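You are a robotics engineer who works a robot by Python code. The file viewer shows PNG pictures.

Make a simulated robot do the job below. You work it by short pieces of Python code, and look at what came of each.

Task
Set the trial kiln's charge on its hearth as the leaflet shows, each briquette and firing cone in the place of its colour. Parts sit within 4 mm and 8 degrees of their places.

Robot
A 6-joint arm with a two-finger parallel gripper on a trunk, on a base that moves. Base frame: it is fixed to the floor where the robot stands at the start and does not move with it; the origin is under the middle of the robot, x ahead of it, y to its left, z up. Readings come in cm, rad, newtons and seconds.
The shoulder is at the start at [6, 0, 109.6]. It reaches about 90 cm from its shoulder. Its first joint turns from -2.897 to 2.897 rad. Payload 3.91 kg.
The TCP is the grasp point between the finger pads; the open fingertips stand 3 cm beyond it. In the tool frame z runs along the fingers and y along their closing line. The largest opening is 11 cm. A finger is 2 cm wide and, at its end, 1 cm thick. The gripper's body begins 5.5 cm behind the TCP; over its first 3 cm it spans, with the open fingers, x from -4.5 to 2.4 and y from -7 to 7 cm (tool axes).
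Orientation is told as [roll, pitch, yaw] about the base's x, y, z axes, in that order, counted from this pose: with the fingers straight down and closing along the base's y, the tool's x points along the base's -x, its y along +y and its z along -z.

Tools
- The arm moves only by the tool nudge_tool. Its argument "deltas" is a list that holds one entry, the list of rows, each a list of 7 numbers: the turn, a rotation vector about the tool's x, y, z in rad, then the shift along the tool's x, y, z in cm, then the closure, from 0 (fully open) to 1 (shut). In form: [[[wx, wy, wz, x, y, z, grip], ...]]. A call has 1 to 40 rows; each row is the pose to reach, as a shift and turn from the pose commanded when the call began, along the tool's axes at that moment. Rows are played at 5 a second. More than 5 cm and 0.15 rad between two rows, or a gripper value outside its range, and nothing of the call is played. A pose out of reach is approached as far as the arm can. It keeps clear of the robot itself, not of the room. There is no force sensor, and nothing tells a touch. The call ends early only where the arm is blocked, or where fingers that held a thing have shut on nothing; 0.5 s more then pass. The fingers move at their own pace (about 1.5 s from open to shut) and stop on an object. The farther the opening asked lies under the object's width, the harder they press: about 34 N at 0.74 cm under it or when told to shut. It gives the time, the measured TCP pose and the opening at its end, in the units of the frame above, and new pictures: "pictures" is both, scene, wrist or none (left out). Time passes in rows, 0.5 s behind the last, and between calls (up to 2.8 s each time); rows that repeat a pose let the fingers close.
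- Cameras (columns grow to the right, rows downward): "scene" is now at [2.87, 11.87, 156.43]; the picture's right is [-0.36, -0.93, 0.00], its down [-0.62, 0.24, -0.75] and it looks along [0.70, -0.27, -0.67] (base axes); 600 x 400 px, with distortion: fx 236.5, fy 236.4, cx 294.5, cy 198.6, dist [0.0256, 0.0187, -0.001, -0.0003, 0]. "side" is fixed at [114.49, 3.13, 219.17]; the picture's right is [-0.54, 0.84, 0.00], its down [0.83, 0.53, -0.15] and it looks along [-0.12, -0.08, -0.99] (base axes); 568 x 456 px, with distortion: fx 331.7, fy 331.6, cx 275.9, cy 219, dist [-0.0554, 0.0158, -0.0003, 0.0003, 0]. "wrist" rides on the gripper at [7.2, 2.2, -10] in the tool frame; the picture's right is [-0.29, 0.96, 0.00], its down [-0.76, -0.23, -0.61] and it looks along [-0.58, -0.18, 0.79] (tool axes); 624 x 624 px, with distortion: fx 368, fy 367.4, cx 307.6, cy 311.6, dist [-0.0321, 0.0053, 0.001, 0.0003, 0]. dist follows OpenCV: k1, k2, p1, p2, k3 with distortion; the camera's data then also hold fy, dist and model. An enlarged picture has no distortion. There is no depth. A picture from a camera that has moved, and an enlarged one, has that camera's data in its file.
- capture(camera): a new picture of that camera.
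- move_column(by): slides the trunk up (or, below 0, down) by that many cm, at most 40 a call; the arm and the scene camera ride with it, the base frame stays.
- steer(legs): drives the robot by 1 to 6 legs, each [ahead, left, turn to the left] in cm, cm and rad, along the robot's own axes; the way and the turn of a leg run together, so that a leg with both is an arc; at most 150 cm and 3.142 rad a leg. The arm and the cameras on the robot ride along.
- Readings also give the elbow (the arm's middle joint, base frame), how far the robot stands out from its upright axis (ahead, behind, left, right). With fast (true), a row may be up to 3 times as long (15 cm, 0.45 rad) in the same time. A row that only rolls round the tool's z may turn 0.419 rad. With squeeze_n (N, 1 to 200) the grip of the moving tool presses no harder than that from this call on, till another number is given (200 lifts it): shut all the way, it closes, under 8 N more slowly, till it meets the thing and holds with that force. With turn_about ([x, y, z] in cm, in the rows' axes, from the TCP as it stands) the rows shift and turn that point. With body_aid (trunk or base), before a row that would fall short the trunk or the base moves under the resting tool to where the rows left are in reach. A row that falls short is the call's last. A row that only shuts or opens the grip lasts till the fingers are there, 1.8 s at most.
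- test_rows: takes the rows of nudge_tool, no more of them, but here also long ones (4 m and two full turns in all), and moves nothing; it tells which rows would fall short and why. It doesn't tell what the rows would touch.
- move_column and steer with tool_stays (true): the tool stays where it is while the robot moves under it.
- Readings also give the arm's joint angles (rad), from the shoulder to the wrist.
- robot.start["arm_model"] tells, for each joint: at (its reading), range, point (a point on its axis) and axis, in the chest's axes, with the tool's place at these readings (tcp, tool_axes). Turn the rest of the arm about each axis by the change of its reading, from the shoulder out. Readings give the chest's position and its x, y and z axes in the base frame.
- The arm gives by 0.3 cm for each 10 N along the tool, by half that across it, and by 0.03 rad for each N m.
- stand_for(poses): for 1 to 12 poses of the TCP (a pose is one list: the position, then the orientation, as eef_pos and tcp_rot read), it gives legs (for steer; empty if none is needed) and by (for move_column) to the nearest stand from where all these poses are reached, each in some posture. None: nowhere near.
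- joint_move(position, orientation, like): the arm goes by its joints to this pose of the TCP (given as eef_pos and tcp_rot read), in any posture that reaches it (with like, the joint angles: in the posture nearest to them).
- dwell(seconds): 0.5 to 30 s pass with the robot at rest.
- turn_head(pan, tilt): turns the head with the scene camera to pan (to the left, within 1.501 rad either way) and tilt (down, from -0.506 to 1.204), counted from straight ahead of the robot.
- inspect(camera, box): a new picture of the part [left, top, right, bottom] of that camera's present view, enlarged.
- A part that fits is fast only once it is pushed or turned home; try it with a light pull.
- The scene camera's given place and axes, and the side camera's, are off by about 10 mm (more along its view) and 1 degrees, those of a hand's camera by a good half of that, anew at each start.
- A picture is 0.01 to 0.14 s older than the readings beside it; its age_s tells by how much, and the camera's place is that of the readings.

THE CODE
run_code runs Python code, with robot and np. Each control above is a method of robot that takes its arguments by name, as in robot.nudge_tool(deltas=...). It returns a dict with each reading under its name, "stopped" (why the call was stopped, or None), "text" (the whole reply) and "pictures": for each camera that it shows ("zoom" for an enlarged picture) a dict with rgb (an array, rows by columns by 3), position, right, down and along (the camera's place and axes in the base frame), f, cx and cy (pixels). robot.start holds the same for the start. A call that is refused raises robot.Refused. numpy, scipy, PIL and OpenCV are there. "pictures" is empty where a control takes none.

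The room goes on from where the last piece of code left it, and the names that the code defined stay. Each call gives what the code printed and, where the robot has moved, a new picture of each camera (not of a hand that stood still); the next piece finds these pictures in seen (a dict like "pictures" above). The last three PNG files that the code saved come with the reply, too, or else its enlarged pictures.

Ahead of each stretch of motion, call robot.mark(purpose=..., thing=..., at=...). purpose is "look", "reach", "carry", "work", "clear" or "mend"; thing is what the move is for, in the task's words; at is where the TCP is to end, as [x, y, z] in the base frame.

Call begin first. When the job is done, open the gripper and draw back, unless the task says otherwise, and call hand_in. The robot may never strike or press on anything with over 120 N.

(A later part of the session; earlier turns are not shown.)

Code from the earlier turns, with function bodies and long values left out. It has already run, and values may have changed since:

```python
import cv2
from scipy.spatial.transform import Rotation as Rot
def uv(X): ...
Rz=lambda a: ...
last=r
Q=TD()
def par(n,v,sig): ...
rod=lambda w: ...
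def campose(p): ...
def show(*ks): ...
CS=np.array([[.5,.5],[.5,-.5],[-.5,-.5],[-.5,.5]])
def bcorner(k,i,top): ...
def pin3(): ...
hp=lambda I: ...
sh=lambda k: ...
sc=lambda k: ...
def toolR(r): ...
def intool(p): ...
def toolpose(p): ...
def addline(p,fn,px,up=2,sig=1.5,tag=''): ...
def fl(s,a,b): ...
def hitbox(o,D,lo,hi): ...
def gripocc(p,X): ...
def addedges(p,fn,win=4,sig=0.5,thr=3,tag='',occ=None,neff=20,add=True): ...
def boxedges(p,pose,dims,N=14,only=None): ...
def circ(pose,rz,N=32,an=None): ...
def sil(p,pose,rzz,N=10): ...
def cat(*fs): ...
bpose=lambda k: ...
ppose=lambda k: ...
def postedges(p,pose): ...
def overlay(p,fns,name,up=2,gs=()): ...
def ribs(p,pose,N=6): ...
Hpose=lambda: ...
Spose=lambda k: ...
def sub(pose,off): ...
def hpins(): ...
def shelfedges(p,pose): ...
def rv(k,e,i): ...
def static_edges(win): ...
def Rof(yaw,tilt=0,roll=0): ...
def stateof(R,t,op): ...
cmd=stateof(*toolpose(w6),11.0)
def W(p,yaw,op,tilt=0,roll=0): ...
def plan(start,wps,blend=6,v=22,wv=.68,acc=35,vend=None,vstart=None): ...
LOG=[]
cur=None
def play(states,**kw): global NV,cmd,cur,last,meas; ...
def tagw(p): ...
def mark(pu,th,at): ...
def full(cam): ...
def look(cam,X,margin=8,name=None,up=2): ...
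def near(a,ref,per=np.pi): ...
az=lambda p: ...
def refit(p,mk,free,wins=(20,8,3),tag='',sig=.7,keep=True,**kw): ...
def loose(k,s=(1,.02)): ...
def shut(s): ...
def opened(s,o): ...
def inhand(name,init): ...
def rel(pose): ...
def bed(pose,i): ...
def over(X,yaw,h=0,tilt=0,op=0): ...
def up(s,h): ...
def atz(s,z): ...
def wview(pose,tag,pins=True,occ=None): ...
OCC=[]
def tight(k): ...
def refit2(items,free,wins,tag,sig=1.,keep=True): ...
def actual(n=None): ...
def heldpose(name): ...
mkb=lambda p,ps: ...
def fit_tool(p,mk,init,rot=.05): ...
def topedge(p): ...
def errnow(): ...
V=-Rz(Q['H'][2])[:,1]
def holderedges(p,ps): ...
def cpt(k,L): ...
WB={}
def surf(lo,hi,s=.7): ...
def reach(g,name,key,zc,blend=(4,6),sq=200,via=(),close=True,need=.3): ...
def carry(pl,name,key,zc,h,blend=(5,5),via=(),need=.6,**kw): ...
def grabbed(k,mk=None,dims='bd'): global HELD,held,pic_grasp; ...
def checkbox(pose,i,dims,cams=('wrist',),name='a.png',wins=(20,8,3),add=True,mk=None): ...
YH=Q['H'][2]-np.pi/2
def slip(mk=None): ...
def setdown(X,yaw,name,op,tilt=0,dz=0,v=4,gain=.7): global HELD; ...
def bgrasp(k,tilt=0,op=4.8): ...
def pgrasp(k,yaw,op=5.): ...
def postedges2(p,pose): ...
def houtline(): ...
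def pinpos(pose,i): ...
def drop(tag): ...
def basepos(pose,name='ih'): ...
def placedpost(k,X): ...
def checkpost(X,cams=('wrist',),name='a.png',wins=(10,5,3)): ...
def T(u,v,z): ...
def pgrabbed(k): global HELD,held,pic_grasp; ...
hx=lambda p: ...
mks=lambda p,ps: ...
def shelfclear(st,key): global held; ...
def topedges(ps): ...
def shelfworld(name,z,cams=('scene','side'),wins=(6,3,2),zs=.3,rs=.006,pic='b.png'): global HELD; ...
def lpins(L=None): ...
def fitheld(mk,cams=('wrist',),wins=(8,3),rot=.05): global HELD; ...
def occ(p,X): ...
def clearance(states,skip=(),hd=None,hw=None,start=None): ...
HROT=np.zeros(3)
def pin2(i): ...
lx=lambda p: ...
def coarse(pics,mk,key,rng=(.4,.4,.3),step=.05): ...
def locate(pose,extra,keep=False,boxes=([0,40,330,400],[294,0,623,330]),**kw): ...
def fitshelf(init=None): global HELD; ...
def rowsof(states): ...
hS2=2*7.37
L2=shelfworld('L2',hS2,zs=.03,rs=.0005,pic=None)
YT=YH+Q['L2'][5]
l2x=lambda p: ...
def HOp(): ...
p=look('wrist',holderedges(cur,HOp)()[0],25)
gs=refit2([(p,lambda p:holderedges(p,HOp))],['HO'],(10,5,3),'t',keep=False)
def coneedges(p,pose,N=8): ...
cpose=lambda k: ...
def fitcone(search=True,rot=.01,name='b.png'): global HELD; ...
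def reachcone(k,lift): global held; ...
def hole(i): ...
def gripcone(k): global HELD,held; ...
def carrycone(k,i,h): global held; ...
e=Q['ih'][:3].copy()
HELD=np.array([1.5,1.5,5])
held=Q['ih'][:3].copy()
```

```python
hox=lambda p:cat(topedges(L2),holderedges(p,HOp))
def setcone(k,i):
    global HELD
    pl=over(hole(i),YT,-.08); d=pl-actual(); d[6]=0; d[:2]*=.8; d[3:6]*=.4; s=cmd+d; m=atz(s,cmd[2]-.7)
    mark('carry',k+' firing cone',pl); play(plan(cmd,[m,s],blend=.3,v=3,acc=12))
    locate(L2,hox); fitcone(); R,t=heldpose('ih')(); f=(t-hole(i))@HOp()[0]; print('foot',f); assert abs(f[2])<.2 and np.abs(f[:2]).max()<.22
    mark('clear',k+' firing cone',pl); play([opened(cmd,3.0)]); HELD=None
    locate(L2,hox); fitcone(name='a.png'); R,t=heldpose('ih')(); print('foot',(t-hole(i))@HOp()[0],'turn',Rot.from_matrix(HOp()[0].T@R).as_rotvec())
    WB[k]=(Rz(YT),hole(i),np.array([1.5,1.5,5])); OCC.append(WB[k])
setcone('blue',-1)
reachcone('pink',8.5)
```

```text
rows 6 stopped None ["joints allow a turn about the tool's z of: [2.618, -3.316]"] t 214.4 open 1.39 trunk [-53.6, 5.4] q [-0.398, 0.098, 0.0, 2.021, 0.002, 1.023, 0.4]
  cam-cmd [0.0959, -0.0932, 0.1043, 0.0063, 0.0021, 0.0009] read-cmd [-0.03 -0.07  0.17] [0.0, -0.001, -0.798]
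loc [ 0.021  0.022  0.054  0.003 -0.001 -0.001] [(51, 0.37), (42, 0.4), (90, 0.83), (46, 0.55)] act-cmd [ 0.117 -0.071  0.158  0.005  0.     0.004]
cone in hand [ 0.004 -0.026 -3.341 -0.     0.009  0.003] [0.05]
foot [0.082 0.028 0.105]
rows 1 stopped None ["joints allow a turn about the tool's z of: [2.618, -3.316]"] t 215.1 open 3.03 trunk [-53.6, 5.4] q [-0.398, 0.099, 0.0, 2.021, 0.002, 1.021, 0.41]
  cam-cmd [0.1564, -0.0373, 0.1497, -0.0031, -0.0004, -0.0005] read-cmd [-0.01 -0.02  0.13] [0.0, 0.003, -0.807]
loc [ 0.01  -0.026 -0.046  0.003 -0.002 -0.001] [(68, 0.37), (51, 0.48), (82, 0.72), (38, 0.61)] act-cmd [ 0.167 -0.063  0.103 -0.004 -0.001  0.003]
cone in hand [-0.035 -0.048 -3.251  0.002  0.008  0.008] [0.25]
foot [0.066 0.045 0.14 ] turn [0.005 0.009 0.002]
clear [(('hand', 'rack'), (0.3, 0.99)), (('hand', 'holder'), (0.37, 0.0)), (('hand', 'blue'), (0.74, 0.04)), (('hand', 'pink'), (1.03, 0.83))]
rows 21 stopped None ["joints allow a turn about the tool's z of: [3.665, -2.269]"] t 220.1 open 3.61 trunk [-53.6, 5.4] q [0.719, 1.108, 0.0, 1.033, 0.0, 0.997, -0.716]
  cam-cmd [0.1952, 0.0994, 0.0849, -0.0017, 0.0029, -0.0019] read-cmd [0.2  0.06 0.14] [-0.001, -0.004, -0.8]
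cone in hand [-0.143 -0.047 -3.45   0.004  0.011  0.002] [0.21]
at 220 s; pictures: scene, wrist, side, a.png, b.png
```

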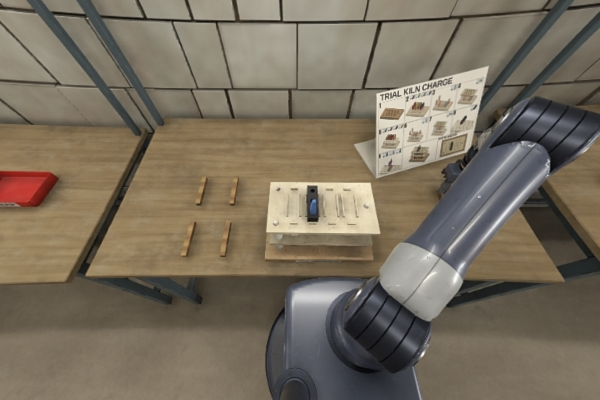

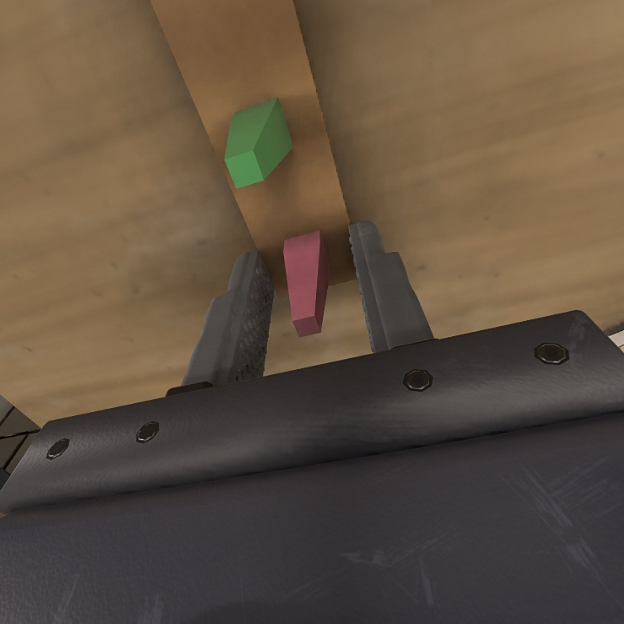

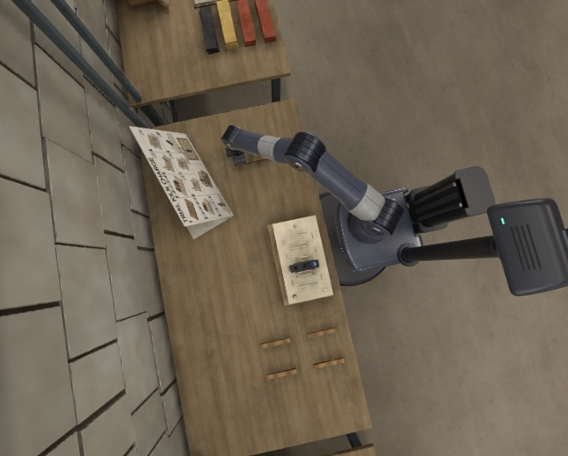

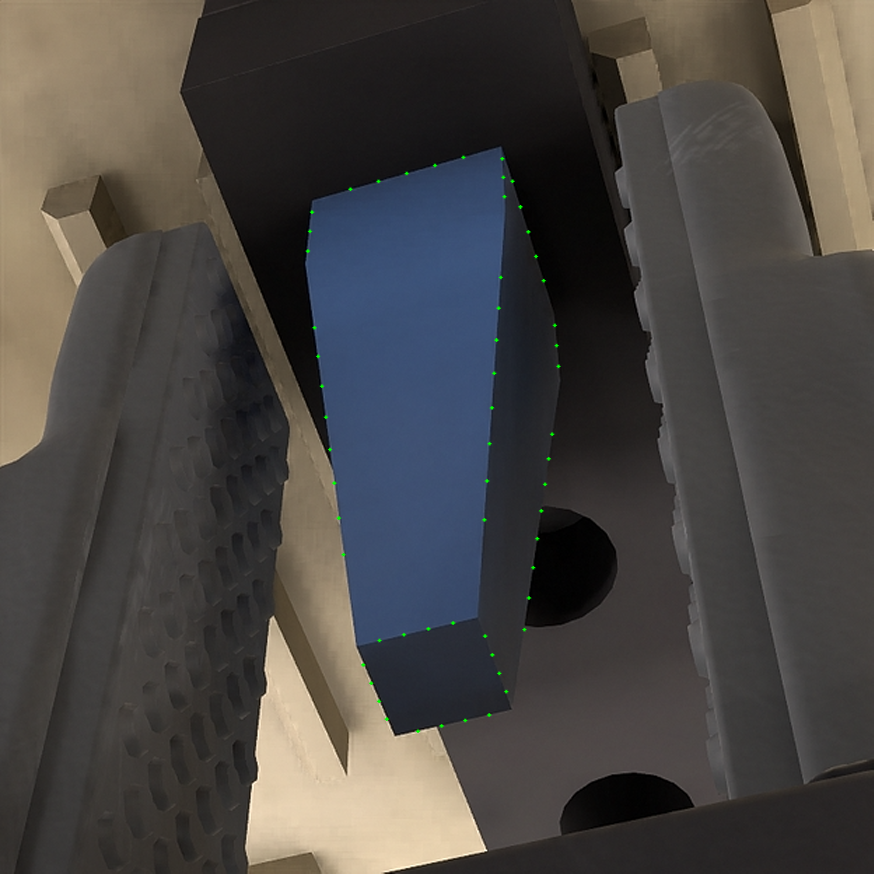

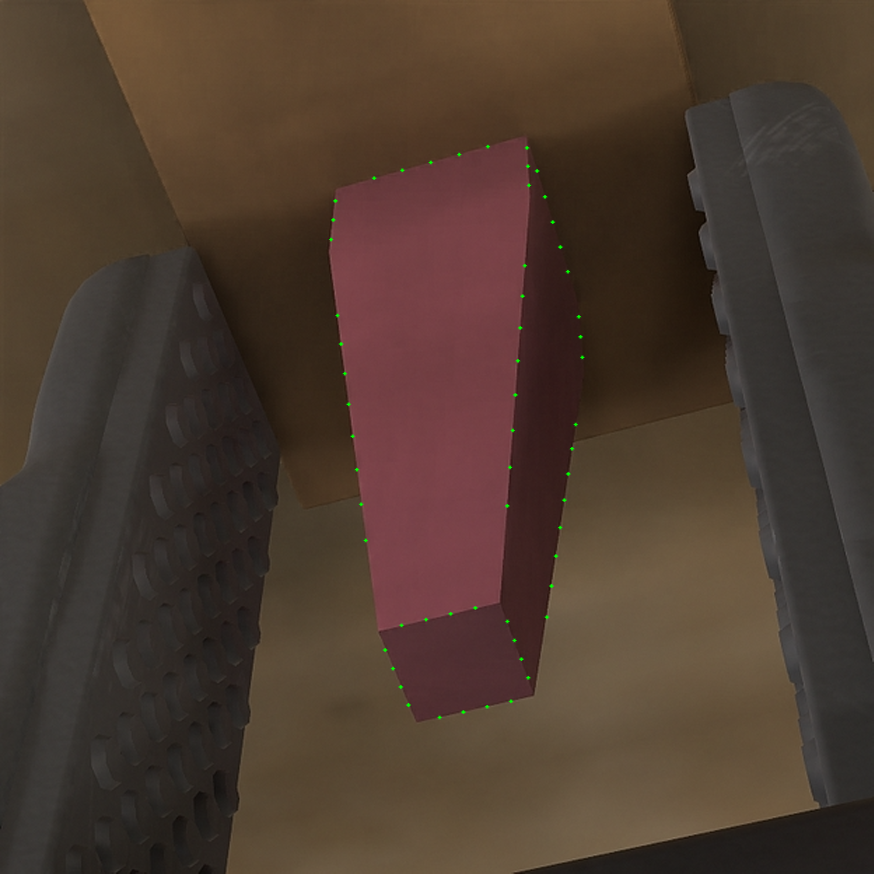

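```python
def gripcone(k):
    global held,HELD
    e=Q['ih'][:3].copy(); assert abs(e[0])<.35 and abs(e[1]+.03)<.2 and -3.7<e[2]<-3.1
    play([shut(cmd)],squeeze_n=15)
    if last['opening']>1.47: play([cmd.copy()]*2)
    assert 1.3<last['opening']<1.55
    held=np.array([e[0],-.03,e[2]]); HELD=np.array([1.5,1.5,5]); fitcone(); held=Q['ih'][:3].copy()
gripcone('pink'); carrycone('pink',0,7.5)
```

```text
rows 1 stopped None ["joints allow a turn about the tool's z of: [3.665, -2.269]"] t 221.9 open 1.42 trunk [-53.6, 5.4] q [0.719, 1.11, 0.0, 1.03, 0.0, 1.002, -0.714]
  cam-cmd [0.1133, -0.0099, 0.1235, -0.0031, -0.002, 0.0011] read-cmd [ 0.17 -0.08  0.22] [0.001, 0.0, -0.799]
cone in hand [-0.086 -0.027 -3.487  0.001  0.01   0.001] [0.12]
clear [(('part', 'holder'), (0.9, 0.99)), (('hand', 'blue'), (1.54, 0.99)), (('part', 'blue'), (1.7, 0.94)), (('hand', 'holder'), (2.79, 0.99))]
rows 20 stopped None ["joints allow a turn about the tool's z of: [2.618, -3.316]"] t 226.8 open 1.42 trunk [-53.6, 5.4] q [-0.358, 0.134, 0.0, 1.892, 0.0, 1.117, 0.361]
  cam-cmd [0.0982, -0.0035, 0.216, 0.0039, -0.0008, -0.0014] read-cmd [0.12 0.02 0.23] [0.001, 0.002, -0.799]
loc [-0.028 -0.001 -0.09   0.001 -0.003  0.   ] [(93, 0.6), (67, 0.71), (112, 0.49), (61, 0.45)] act-cmd [ 0.071 -0.004  0.126  0.004  0.001  0.001]
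cone in hand [-0.081 -0.023 -3.491  0.002  0.011  0.001] [0.12]
peg tip [0.047 0.06  1.222]
at 227 s; pictures: scene, wrist, side, b.png, c.png, a.png
```

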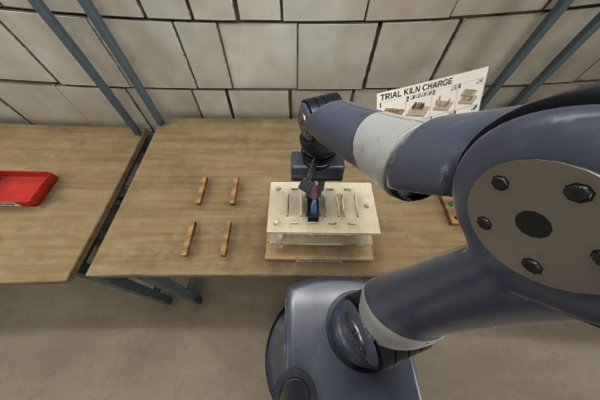

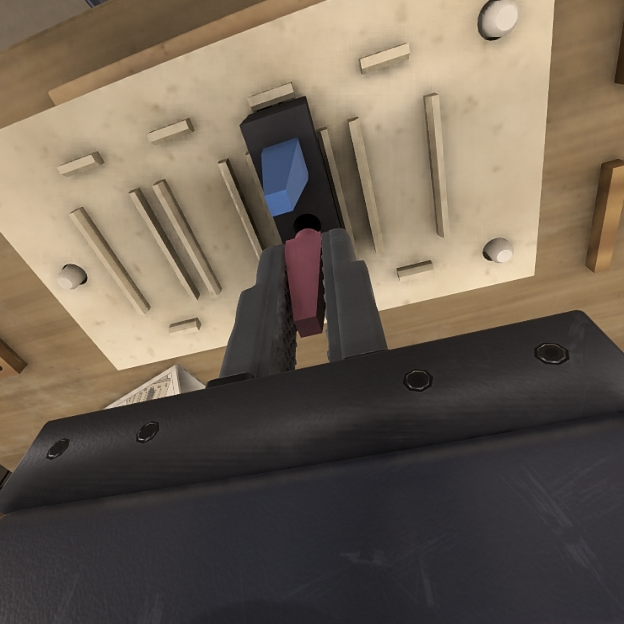

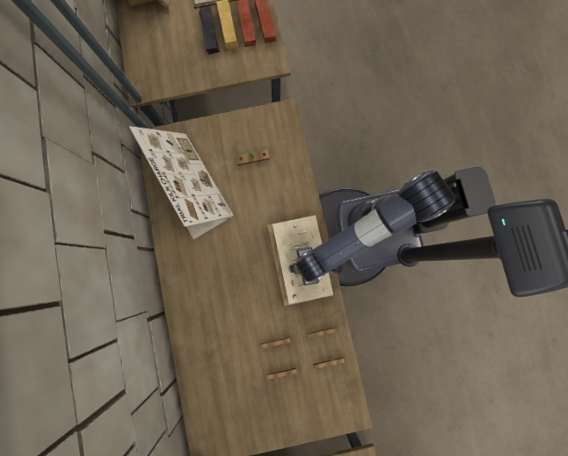

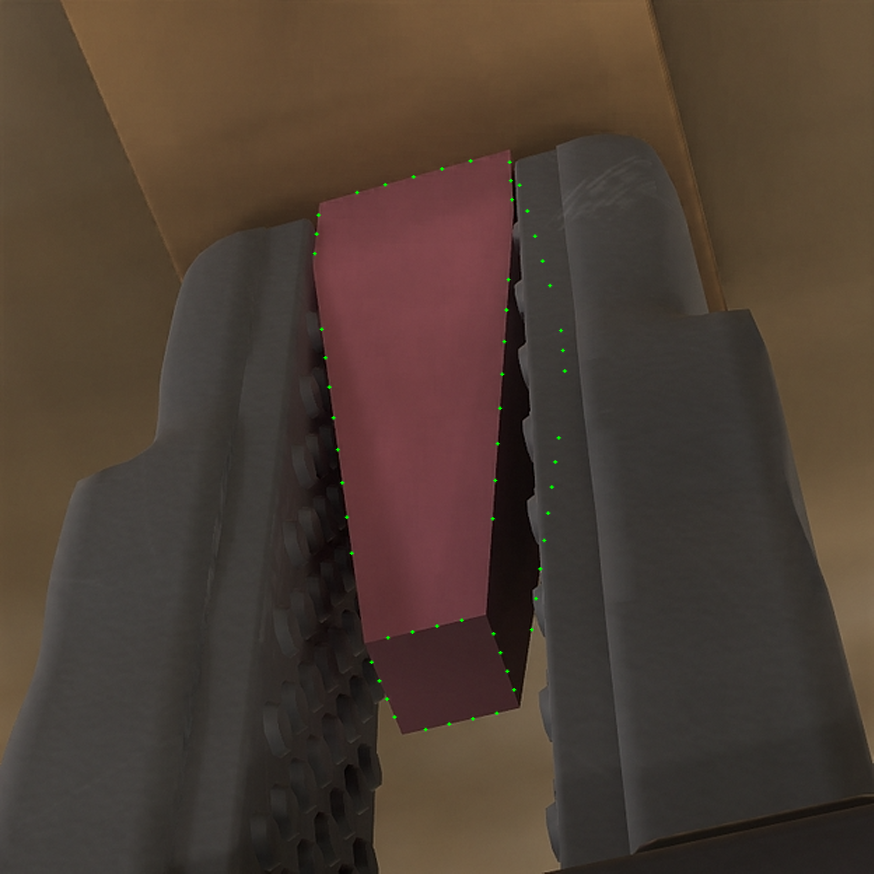

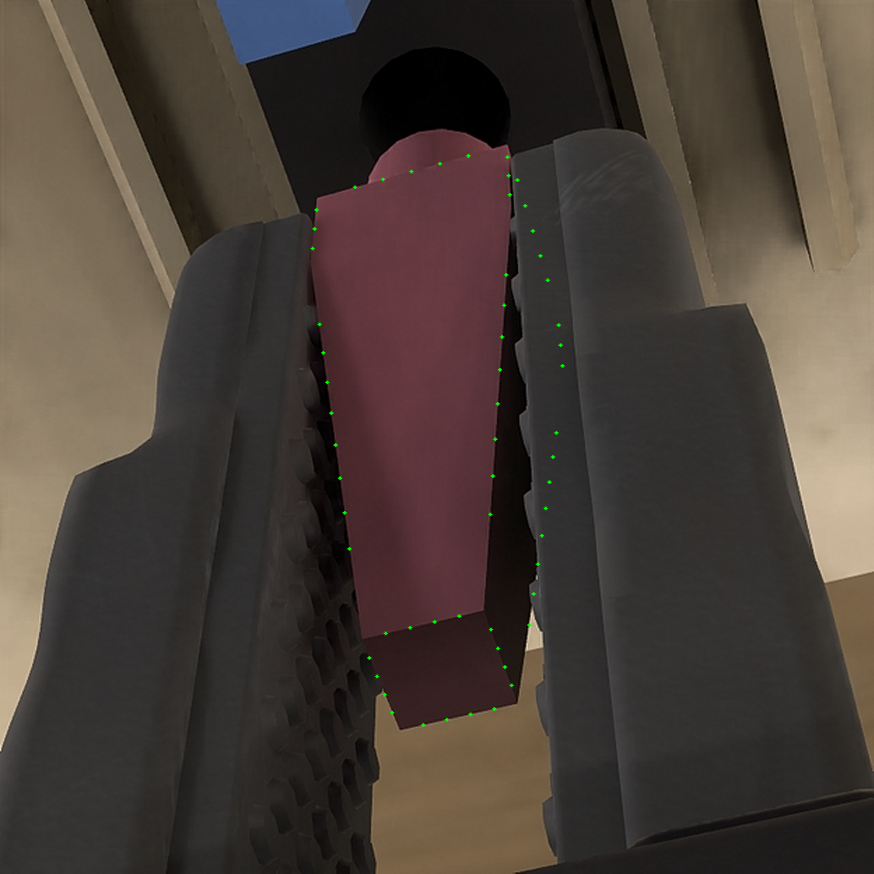

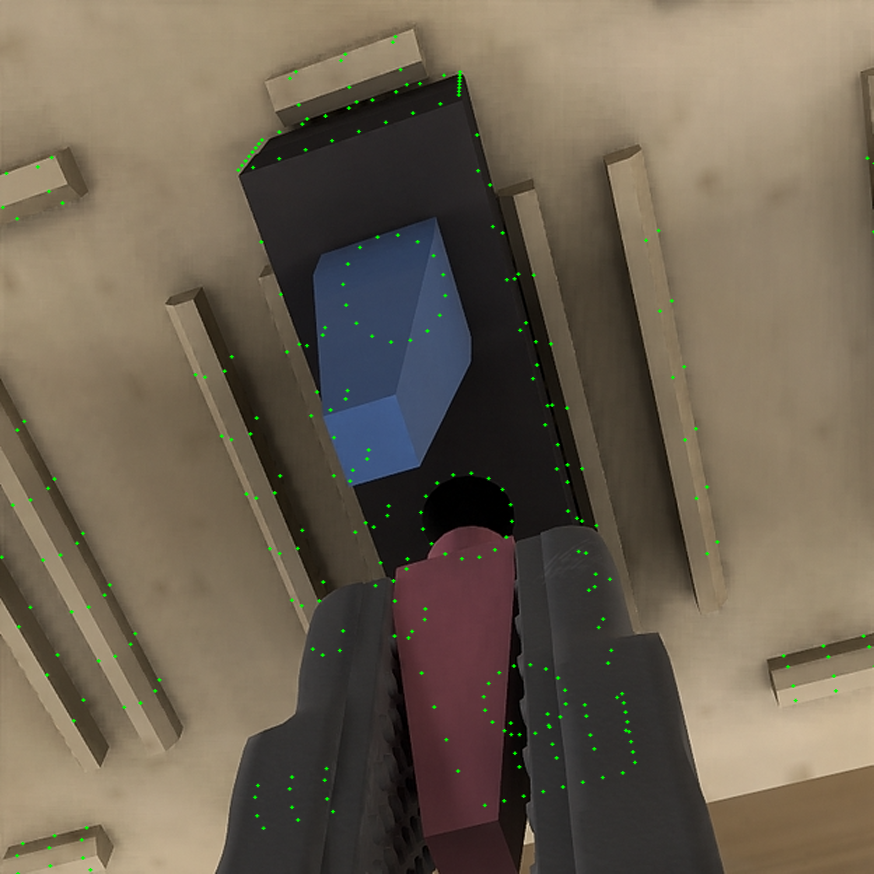

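```python
setcone('pink',0)
reachcone('green',8.5)
gripcone('green'); carrycone('green',1,7.5)
```

```text
rows 6 stopped None ["joints allow a turn about the tool's z of: [2.618, -3.316]"] t 228.2 open 1.42 trunk [-53.6, 5.4] q [-0.353, 0.173, 0.0, 1.936, 0.002, 1.033, 0.356]
  cam-cmd [-0.0204, -0.0464, 0.1833, 0.0041, 0.001, 0.0017] read-cmd [-0.06 -0.17  0.32] [0.001, 0.0, -0.799]
loc [-0.006 -0.004  0.115  0.    -0.001  0.001] [(69, 0.7), (51, 0.59), (113, 0.33), (65, 0.48)] act-cmd [-0.026 -0.051  0.298  0.005  0.002  0.002]
cone in hand [-0.07  -0.022 -3.497  0.003  0.011  0.003] [0.2]
foot [-0.007 -0.085  0.086]
rows 1 stopped None ["joints allow a turn about the tool's z of: [2.618, -3.316]"] t 228.8 open 3.0 trunk [-53.6, 5.4] q [-0.354, 0.178, 0.0, 1.939, 0.0, 1.026, 0.363]
  cam-cmd [-0.0628, 0.0079, 0.0993, -0.0003, 0.0002, 0.0008] read-cmd [-0.01  0.04  0.08] [0.0, 0.001, -0.805]
loc [ 0.077 -0.041 -0.055 -0.    -0.002  0.   ] [(81, 0.87), (60, 0.75), (107, 0.31), (55, 0.57)] act-cmd [ 0.014 -0.034  0.045  0.     0.001  0.002]
cone in hand [-0.095 -0.052 -3.224  0.003  0.009  0.006] [0.19]
foot [-0.018 -0.075  0.106] turn [0.005 0.008 0.004]
clear [(('hand', 'rack'), (0.3, 0.99)), (('hand', 'holder'), (0.35, 0.0)), (('hand', 'pink'), (0.73, 0.11)), (('hand', 'green'), (1.03, 0.83))]
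rows 21 stopped None ["joints allow a turn about the tool's z of: [3.665, -2.094]"] t 233.9 open 3.61 trunk [-53.6, 5.4] q [0.782, 1.031, 0.0, 1.204, 0.003, 0.906, -0.782]
  cam-cmd [0.016, -0.085, 0.1461, -0.0014, 0.0028, 0.0021] read-cmd [0.04 0.07 0.2 ] [0.003, -0.003, -0.797]
cone in hand [-0.021  0.047 -3.432  0.     0.01   0.002] [0.22]
rows 1 stopped None ["joints allow a turn about the tool's z of: [3.665, -2.094]"] t 235.4 open 1.41 trunk [-53.6, 5.4] q [0.782, 1.031, 0.0, 1.201, 0.003, 0.913, -0.782]
  cam-cmd [0.0769, 0.0717, 0.0619, -0.0012, -0.0026, 0.0045] read-cmd [0.05 0.12 0.22] [0.005, 0.002, -0.797]
cone in hand [ 0.018 -0.019 -3.413  0.003  0.009 -0.009] [0.08]
clear [(('part', 'holder'), (0.9, 0.99)), (('hand', 'pink'), (1.43, 0.94)), (('part', 'pink'), (1.7, 0.93)), (('hand', 'holder'), (2.71, 0.99))]
rows 20 stopped None ["joints allow a turn about the tool's z of: [2.618, -3.316]"] t 239.9 open 1.4 trunk [-53.6, 5.4] q [-0.33, 0.211, 0.0, 1.806, 0.002, 1.122, 0.333]
  cam-cmd [0.2037, 0.1667, 0.2132, 0.0065, 0.0003, 0.0011] read-cmd [0.08 0.25 0.16] [-0.001, 0.0, -0.796]
loc [ 0.067 -0.016 -0.065 -0.001 -0.    -0.001] [(57, 0.4), (52, 0.6), (116, 0.29), (55, 0.61)] act-cmd [0.27  0.151 0.148 0.005 0.001 0.   ]
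cone in hand [ 0.016 -0.023 -3.529  0.     0.009 -0.006] [0.1]
peg tip [0.073 0.297 1.132]
at 240 s; pictures: scene, wrist, side, b.png, c.png, a.png
```

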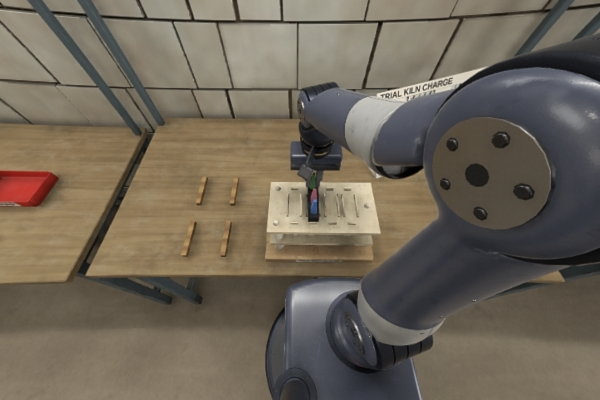

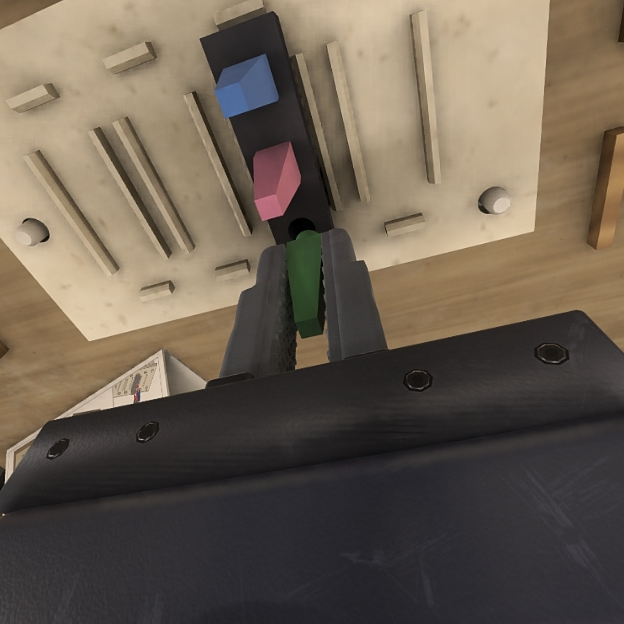

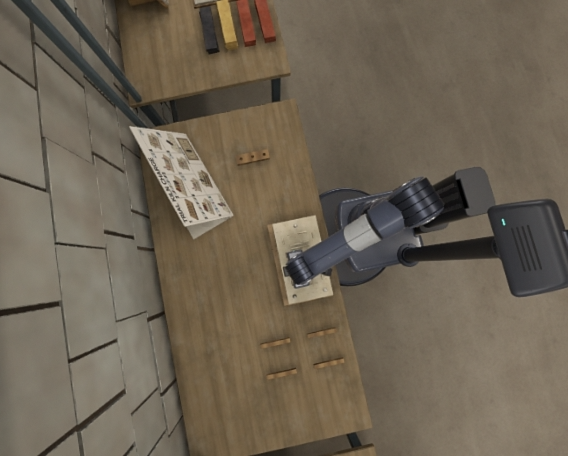

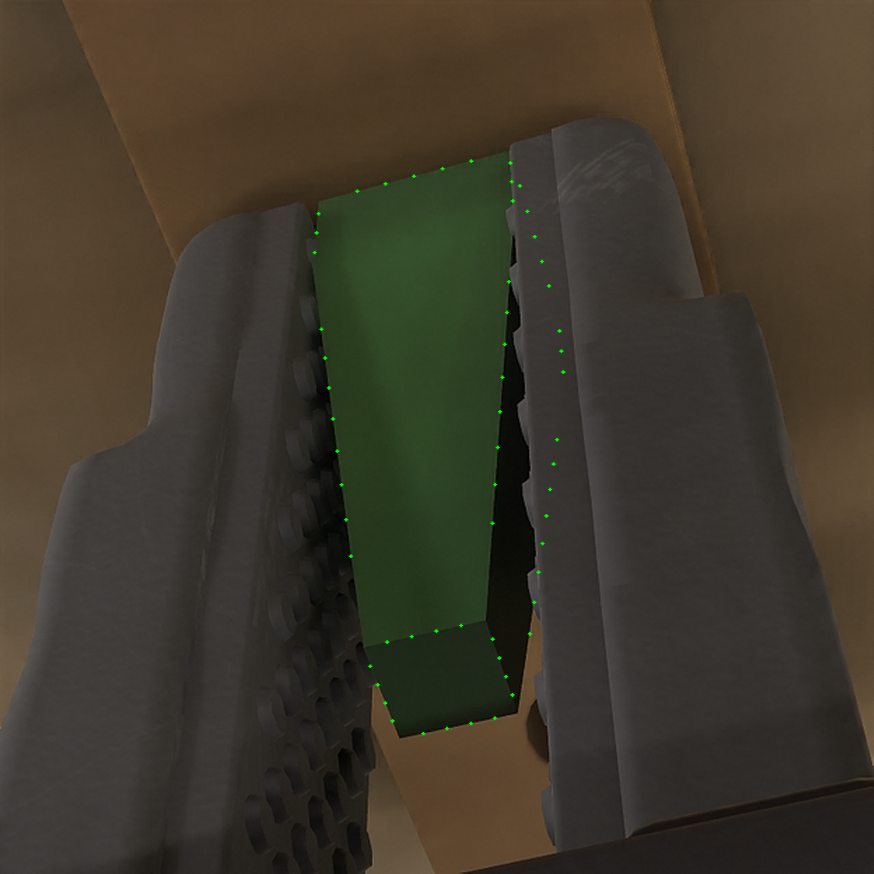

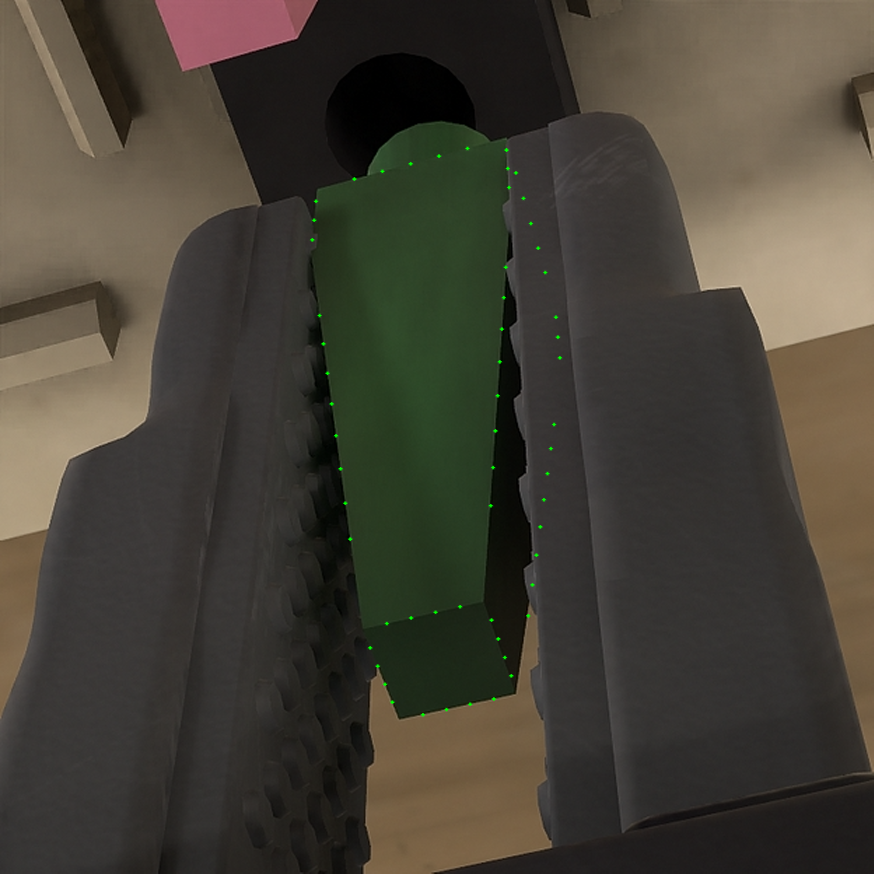

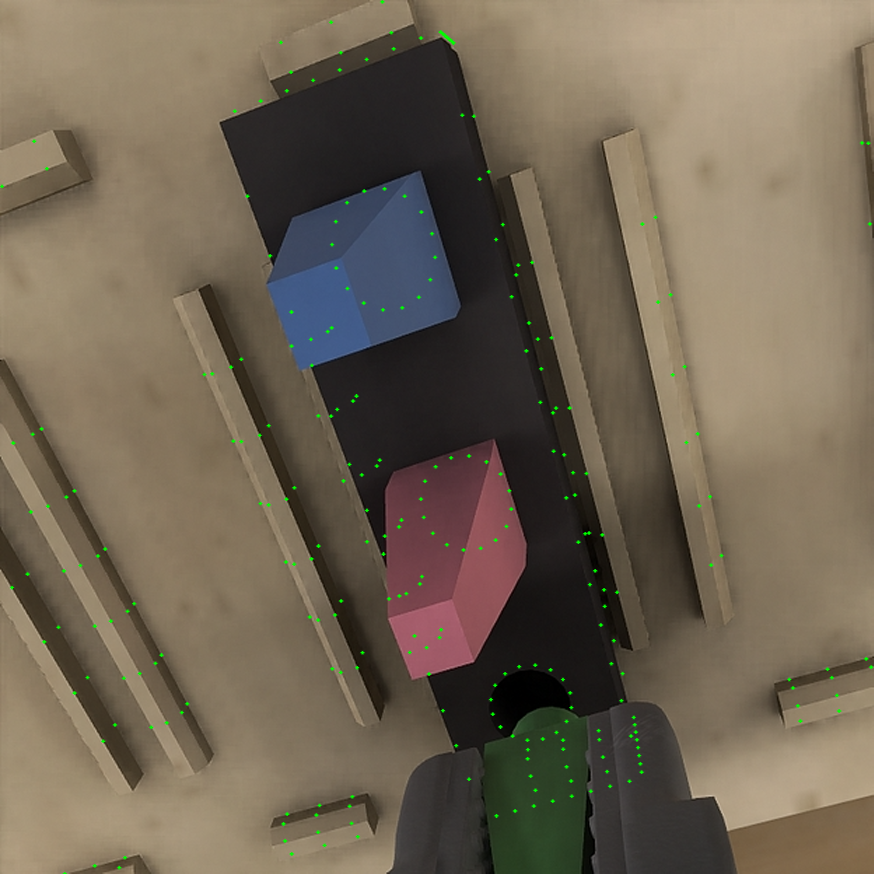

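```python
setcone('green',1)
e=W(T(-27,-3,116),YH,9)
st=plan(cmd,[atz(cmd,115.5),e],blend=4); assert clearance(st)>.2
mark('clear','green firing cone',e); play(st,squeeze_n=200)
Xs=np.r_[houtline()()[0],topedges(L2)()[0],[hole(1)+[0,0,6]]]
fa=look('scene',Xs,4,'a.png',2.2); fb=look('side',Xs,4,'b.png',2); fc=look('wrist',Xs,4,'c.png',1.8)
```

```text
rows 6 stopped None ["joints allow a turn about the tool's z of: [2.618, -3.316]"] t 241.2 open 1.4 trunk [-53.6, 5.4] q [-0.321, 0.244, 0.0, 1.85, 0.0, 1.049, 0.332]
  cam-cmd [0.1124, 0.0669, 0.3025, -0.0025, -0.0004, -0.0016] read-cmd [-0.05  0.18  0.32] [0.0, 0.001, -0.807]
loc [ 0.003  0.017  0.039 -0.    -0.002  0.001] [(46, 0.53), (47, 0.57), (102, 0.21), (54, 0.75)] act-cmd [ 0.116  0.084  0.342 -0.002  0.002 -0.   ]
cone in hand [ 0.033 -0.019 -3.553  0.003  0.01   0.002] [0.2]
foot [-0.024 -0.095  0.089]
rows 1 stopped None ["joints allow a turn about the tool's z of: [2.618, -3.316]"] t 242.5 open 3.0 trunk [-53.6, 5.4] q [-0.318, 0.248, 0.0, 1.854, 0.0, 1.04, 0.33]
  cam-cmd [-0.0177, -0.047, 0.0984, -0.0024, -0.0008, -0.0013] read-cmd [-0.07  0.12  0.14] [0.0, 0.001, -0.807]
loc [ 0.057  0.038  0.016 -0.001 -0.003 -0.   ] [(50, 0.61), (52, 0.67), (100, 0.2), (61, 0.53)] act-cmd [ 0.04  -0.009  0.115 -0.002  0.001  0.   ]
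cone in hand [ 0.009  0.1   -3.305  0.004  0.009 -0.005] [0.18]
foot [-0.034 -0.094  0.11 ] turn [ 0.004  0.008 -0.01 ]
clear [(('hand', 'holder'), (0.37, 0.0)), (('hand', 'green'), (0.53, 0.0)), (('hand', 'pink'), (1.47, 0.0)), (('hand', 'S2'), (2.91, 0.0))]
rows 12 stopped None ["joints allow a turn about the tool's z of: [3.491, -2.269]"] t 245.9 open 8.9 trunk [-53.6, 5.4] q [0.632, 0.065, 0.0, 1.705, 0.0, 1.374, -0.627]
  cam-cmd [0.1291, -0.0398, -0.0684, -0.0039, -0.0023, 0.001] read-cmd [-0.05  0.08  0.  ] [0.002, 0.002, -0.799]
at 246 s; pictures: scene, wrist, side, a.png, b.png, c.png
```

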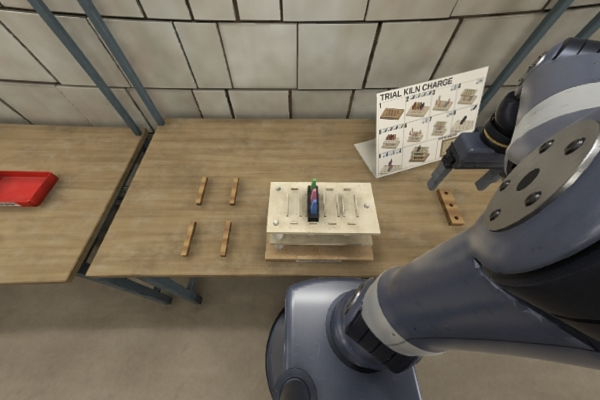

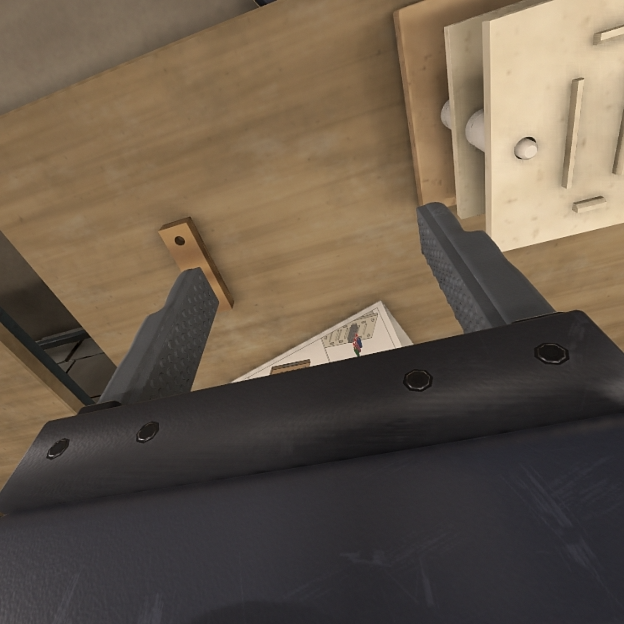

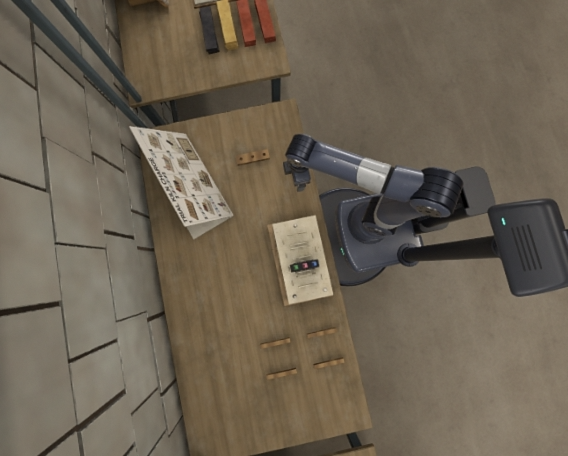

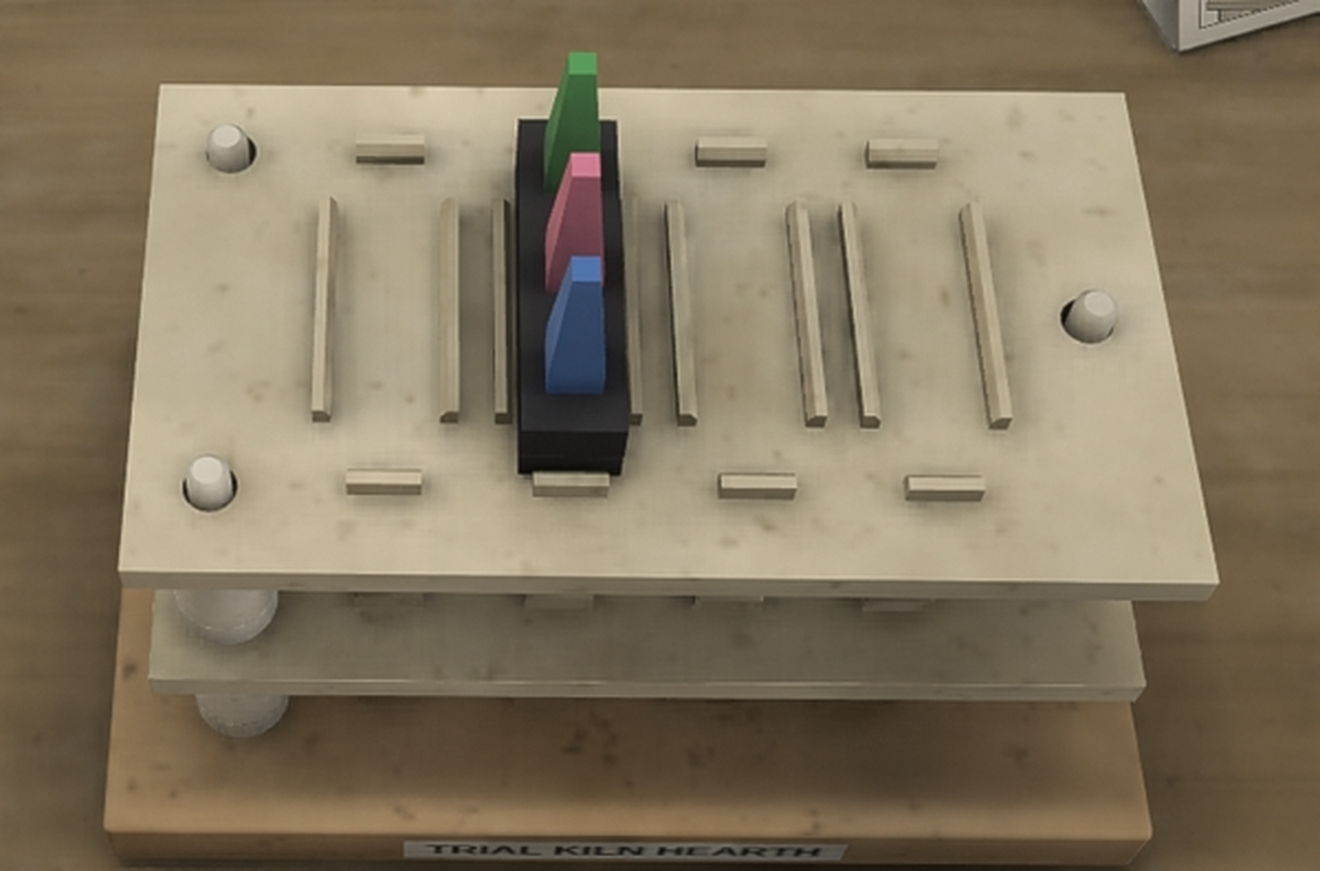

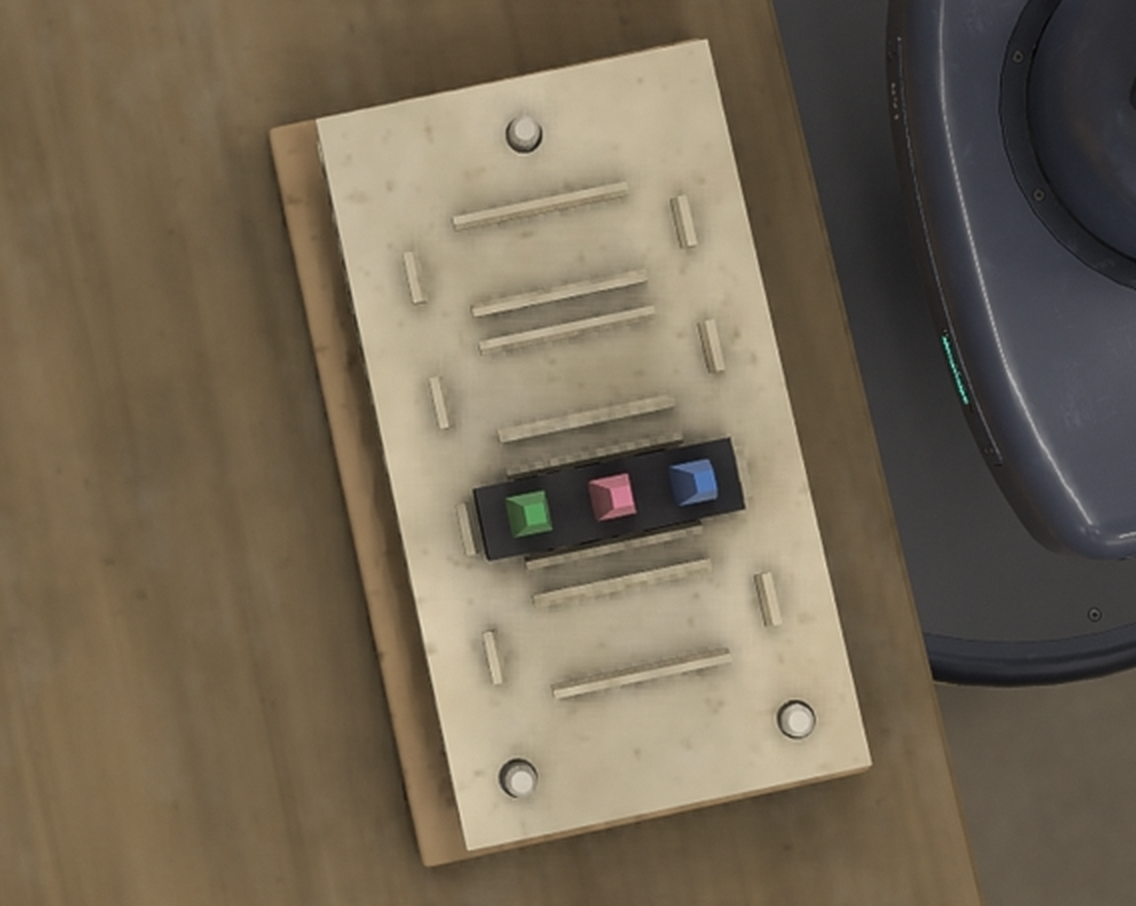

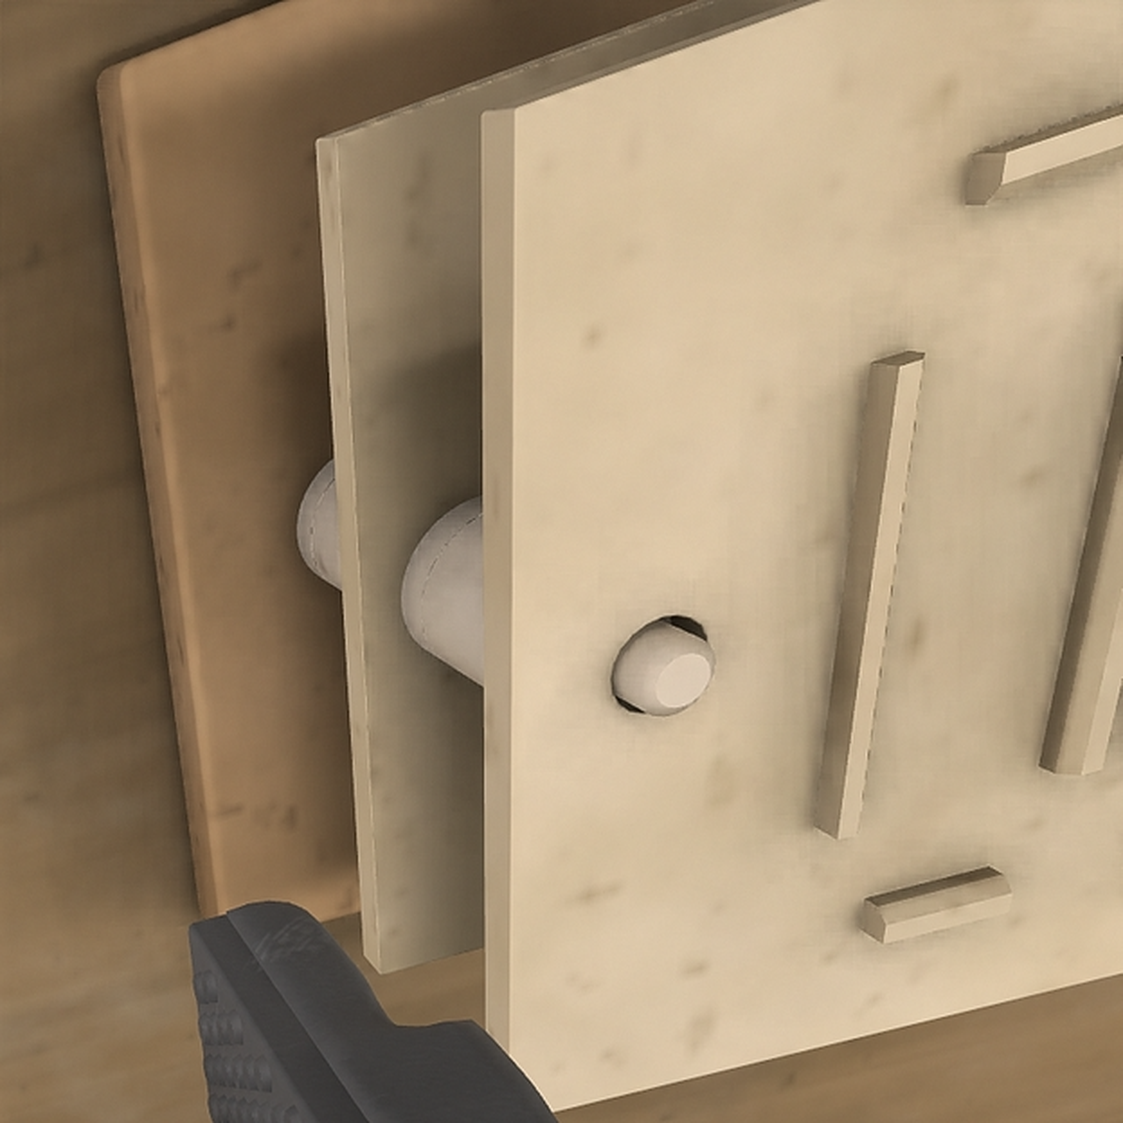

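```python
OCC.clear(); HELD=None
shelfworld('L2f',hS2,pic=None)
for k,i in(('blue',-1),('pink',0),('green',1)):
    R=Hpose()[0]@Rz(-np.pi/2); X=bed(Hpose,1)+R@[i*3.2,0,hS2+Q['od'][2]]
    par('ck',[0]*6,[.3,.3,.3,.02,.02,.05]); ps=lambda:(R@rod(Q['ck'][3:]),X+R@Q['ck'][:3])
    pics=[look(c,coneedges(cur,ps)()[0],4) for c in('scene','side')]
    refit2([(p,lambda p:coneedges(p,ps)) for p in pics],['ck'],(4,2),'t',keep=False); print(k,'mm',(Q['ck'][:3]*10).round(1),'deg',np.degrees(Q['ck'][3:]).round(1))
n=full('side')['rgb']; o=robot.start['pictures']['side']['rgb']
for nm,(x0,y0,x1,y1) in dict(leaflet=(128,124,232,236),rack=(236,149,272,166)).items():
    f=lambda im:cv2.cvtColor(im,cv2.COLOR_RGB2GRAY).astype(np.float32)[y0:y1,x0:x1].copy()
    print(nm,'shift px',np.round(cv2.phaseCorrelate(f(o),f(n))[0],2))
print('stops',[l[2]['stopped'] for l in LOG if l[2]['stopped']])
```

```text
L2f [0.0023, -0.0703, 14.775, -0.0003, 0.0, -0.0062] [(138, 0.38), (148, 0.47)]
blue mm [0.3 0.2 2.3] deg [ 0.3  0.4 -0. ]
pink mm [-0.3 -0.8  2.4] deg [ 0.2  0.  -0.2]
green mm [-0.1 -1.3  2.4] deg [ 0.   0.1 -0.6]
leaflet shift px [-0.02  0.  ]
rack shift px [0.28 0.69]
stops []
at 246 s; pictures: 571_zoom.png, 573_zoom.png, 575_zoom.png
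```

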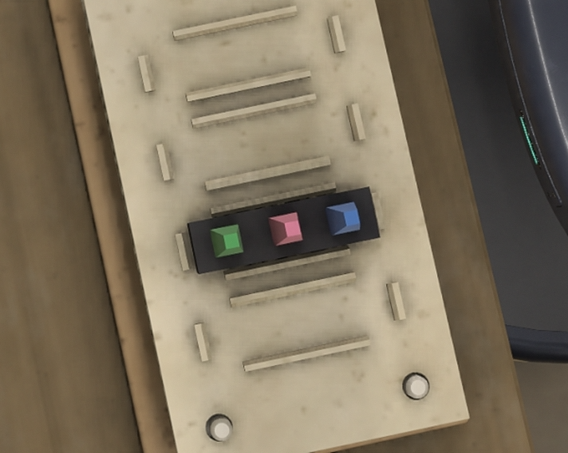

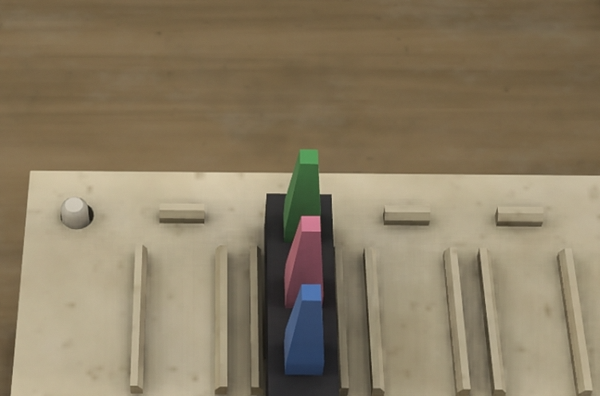

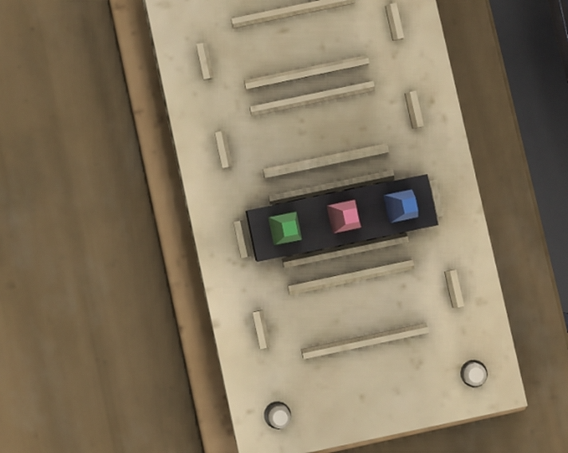

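Request:
hand_in()

```text
Handed in.
```

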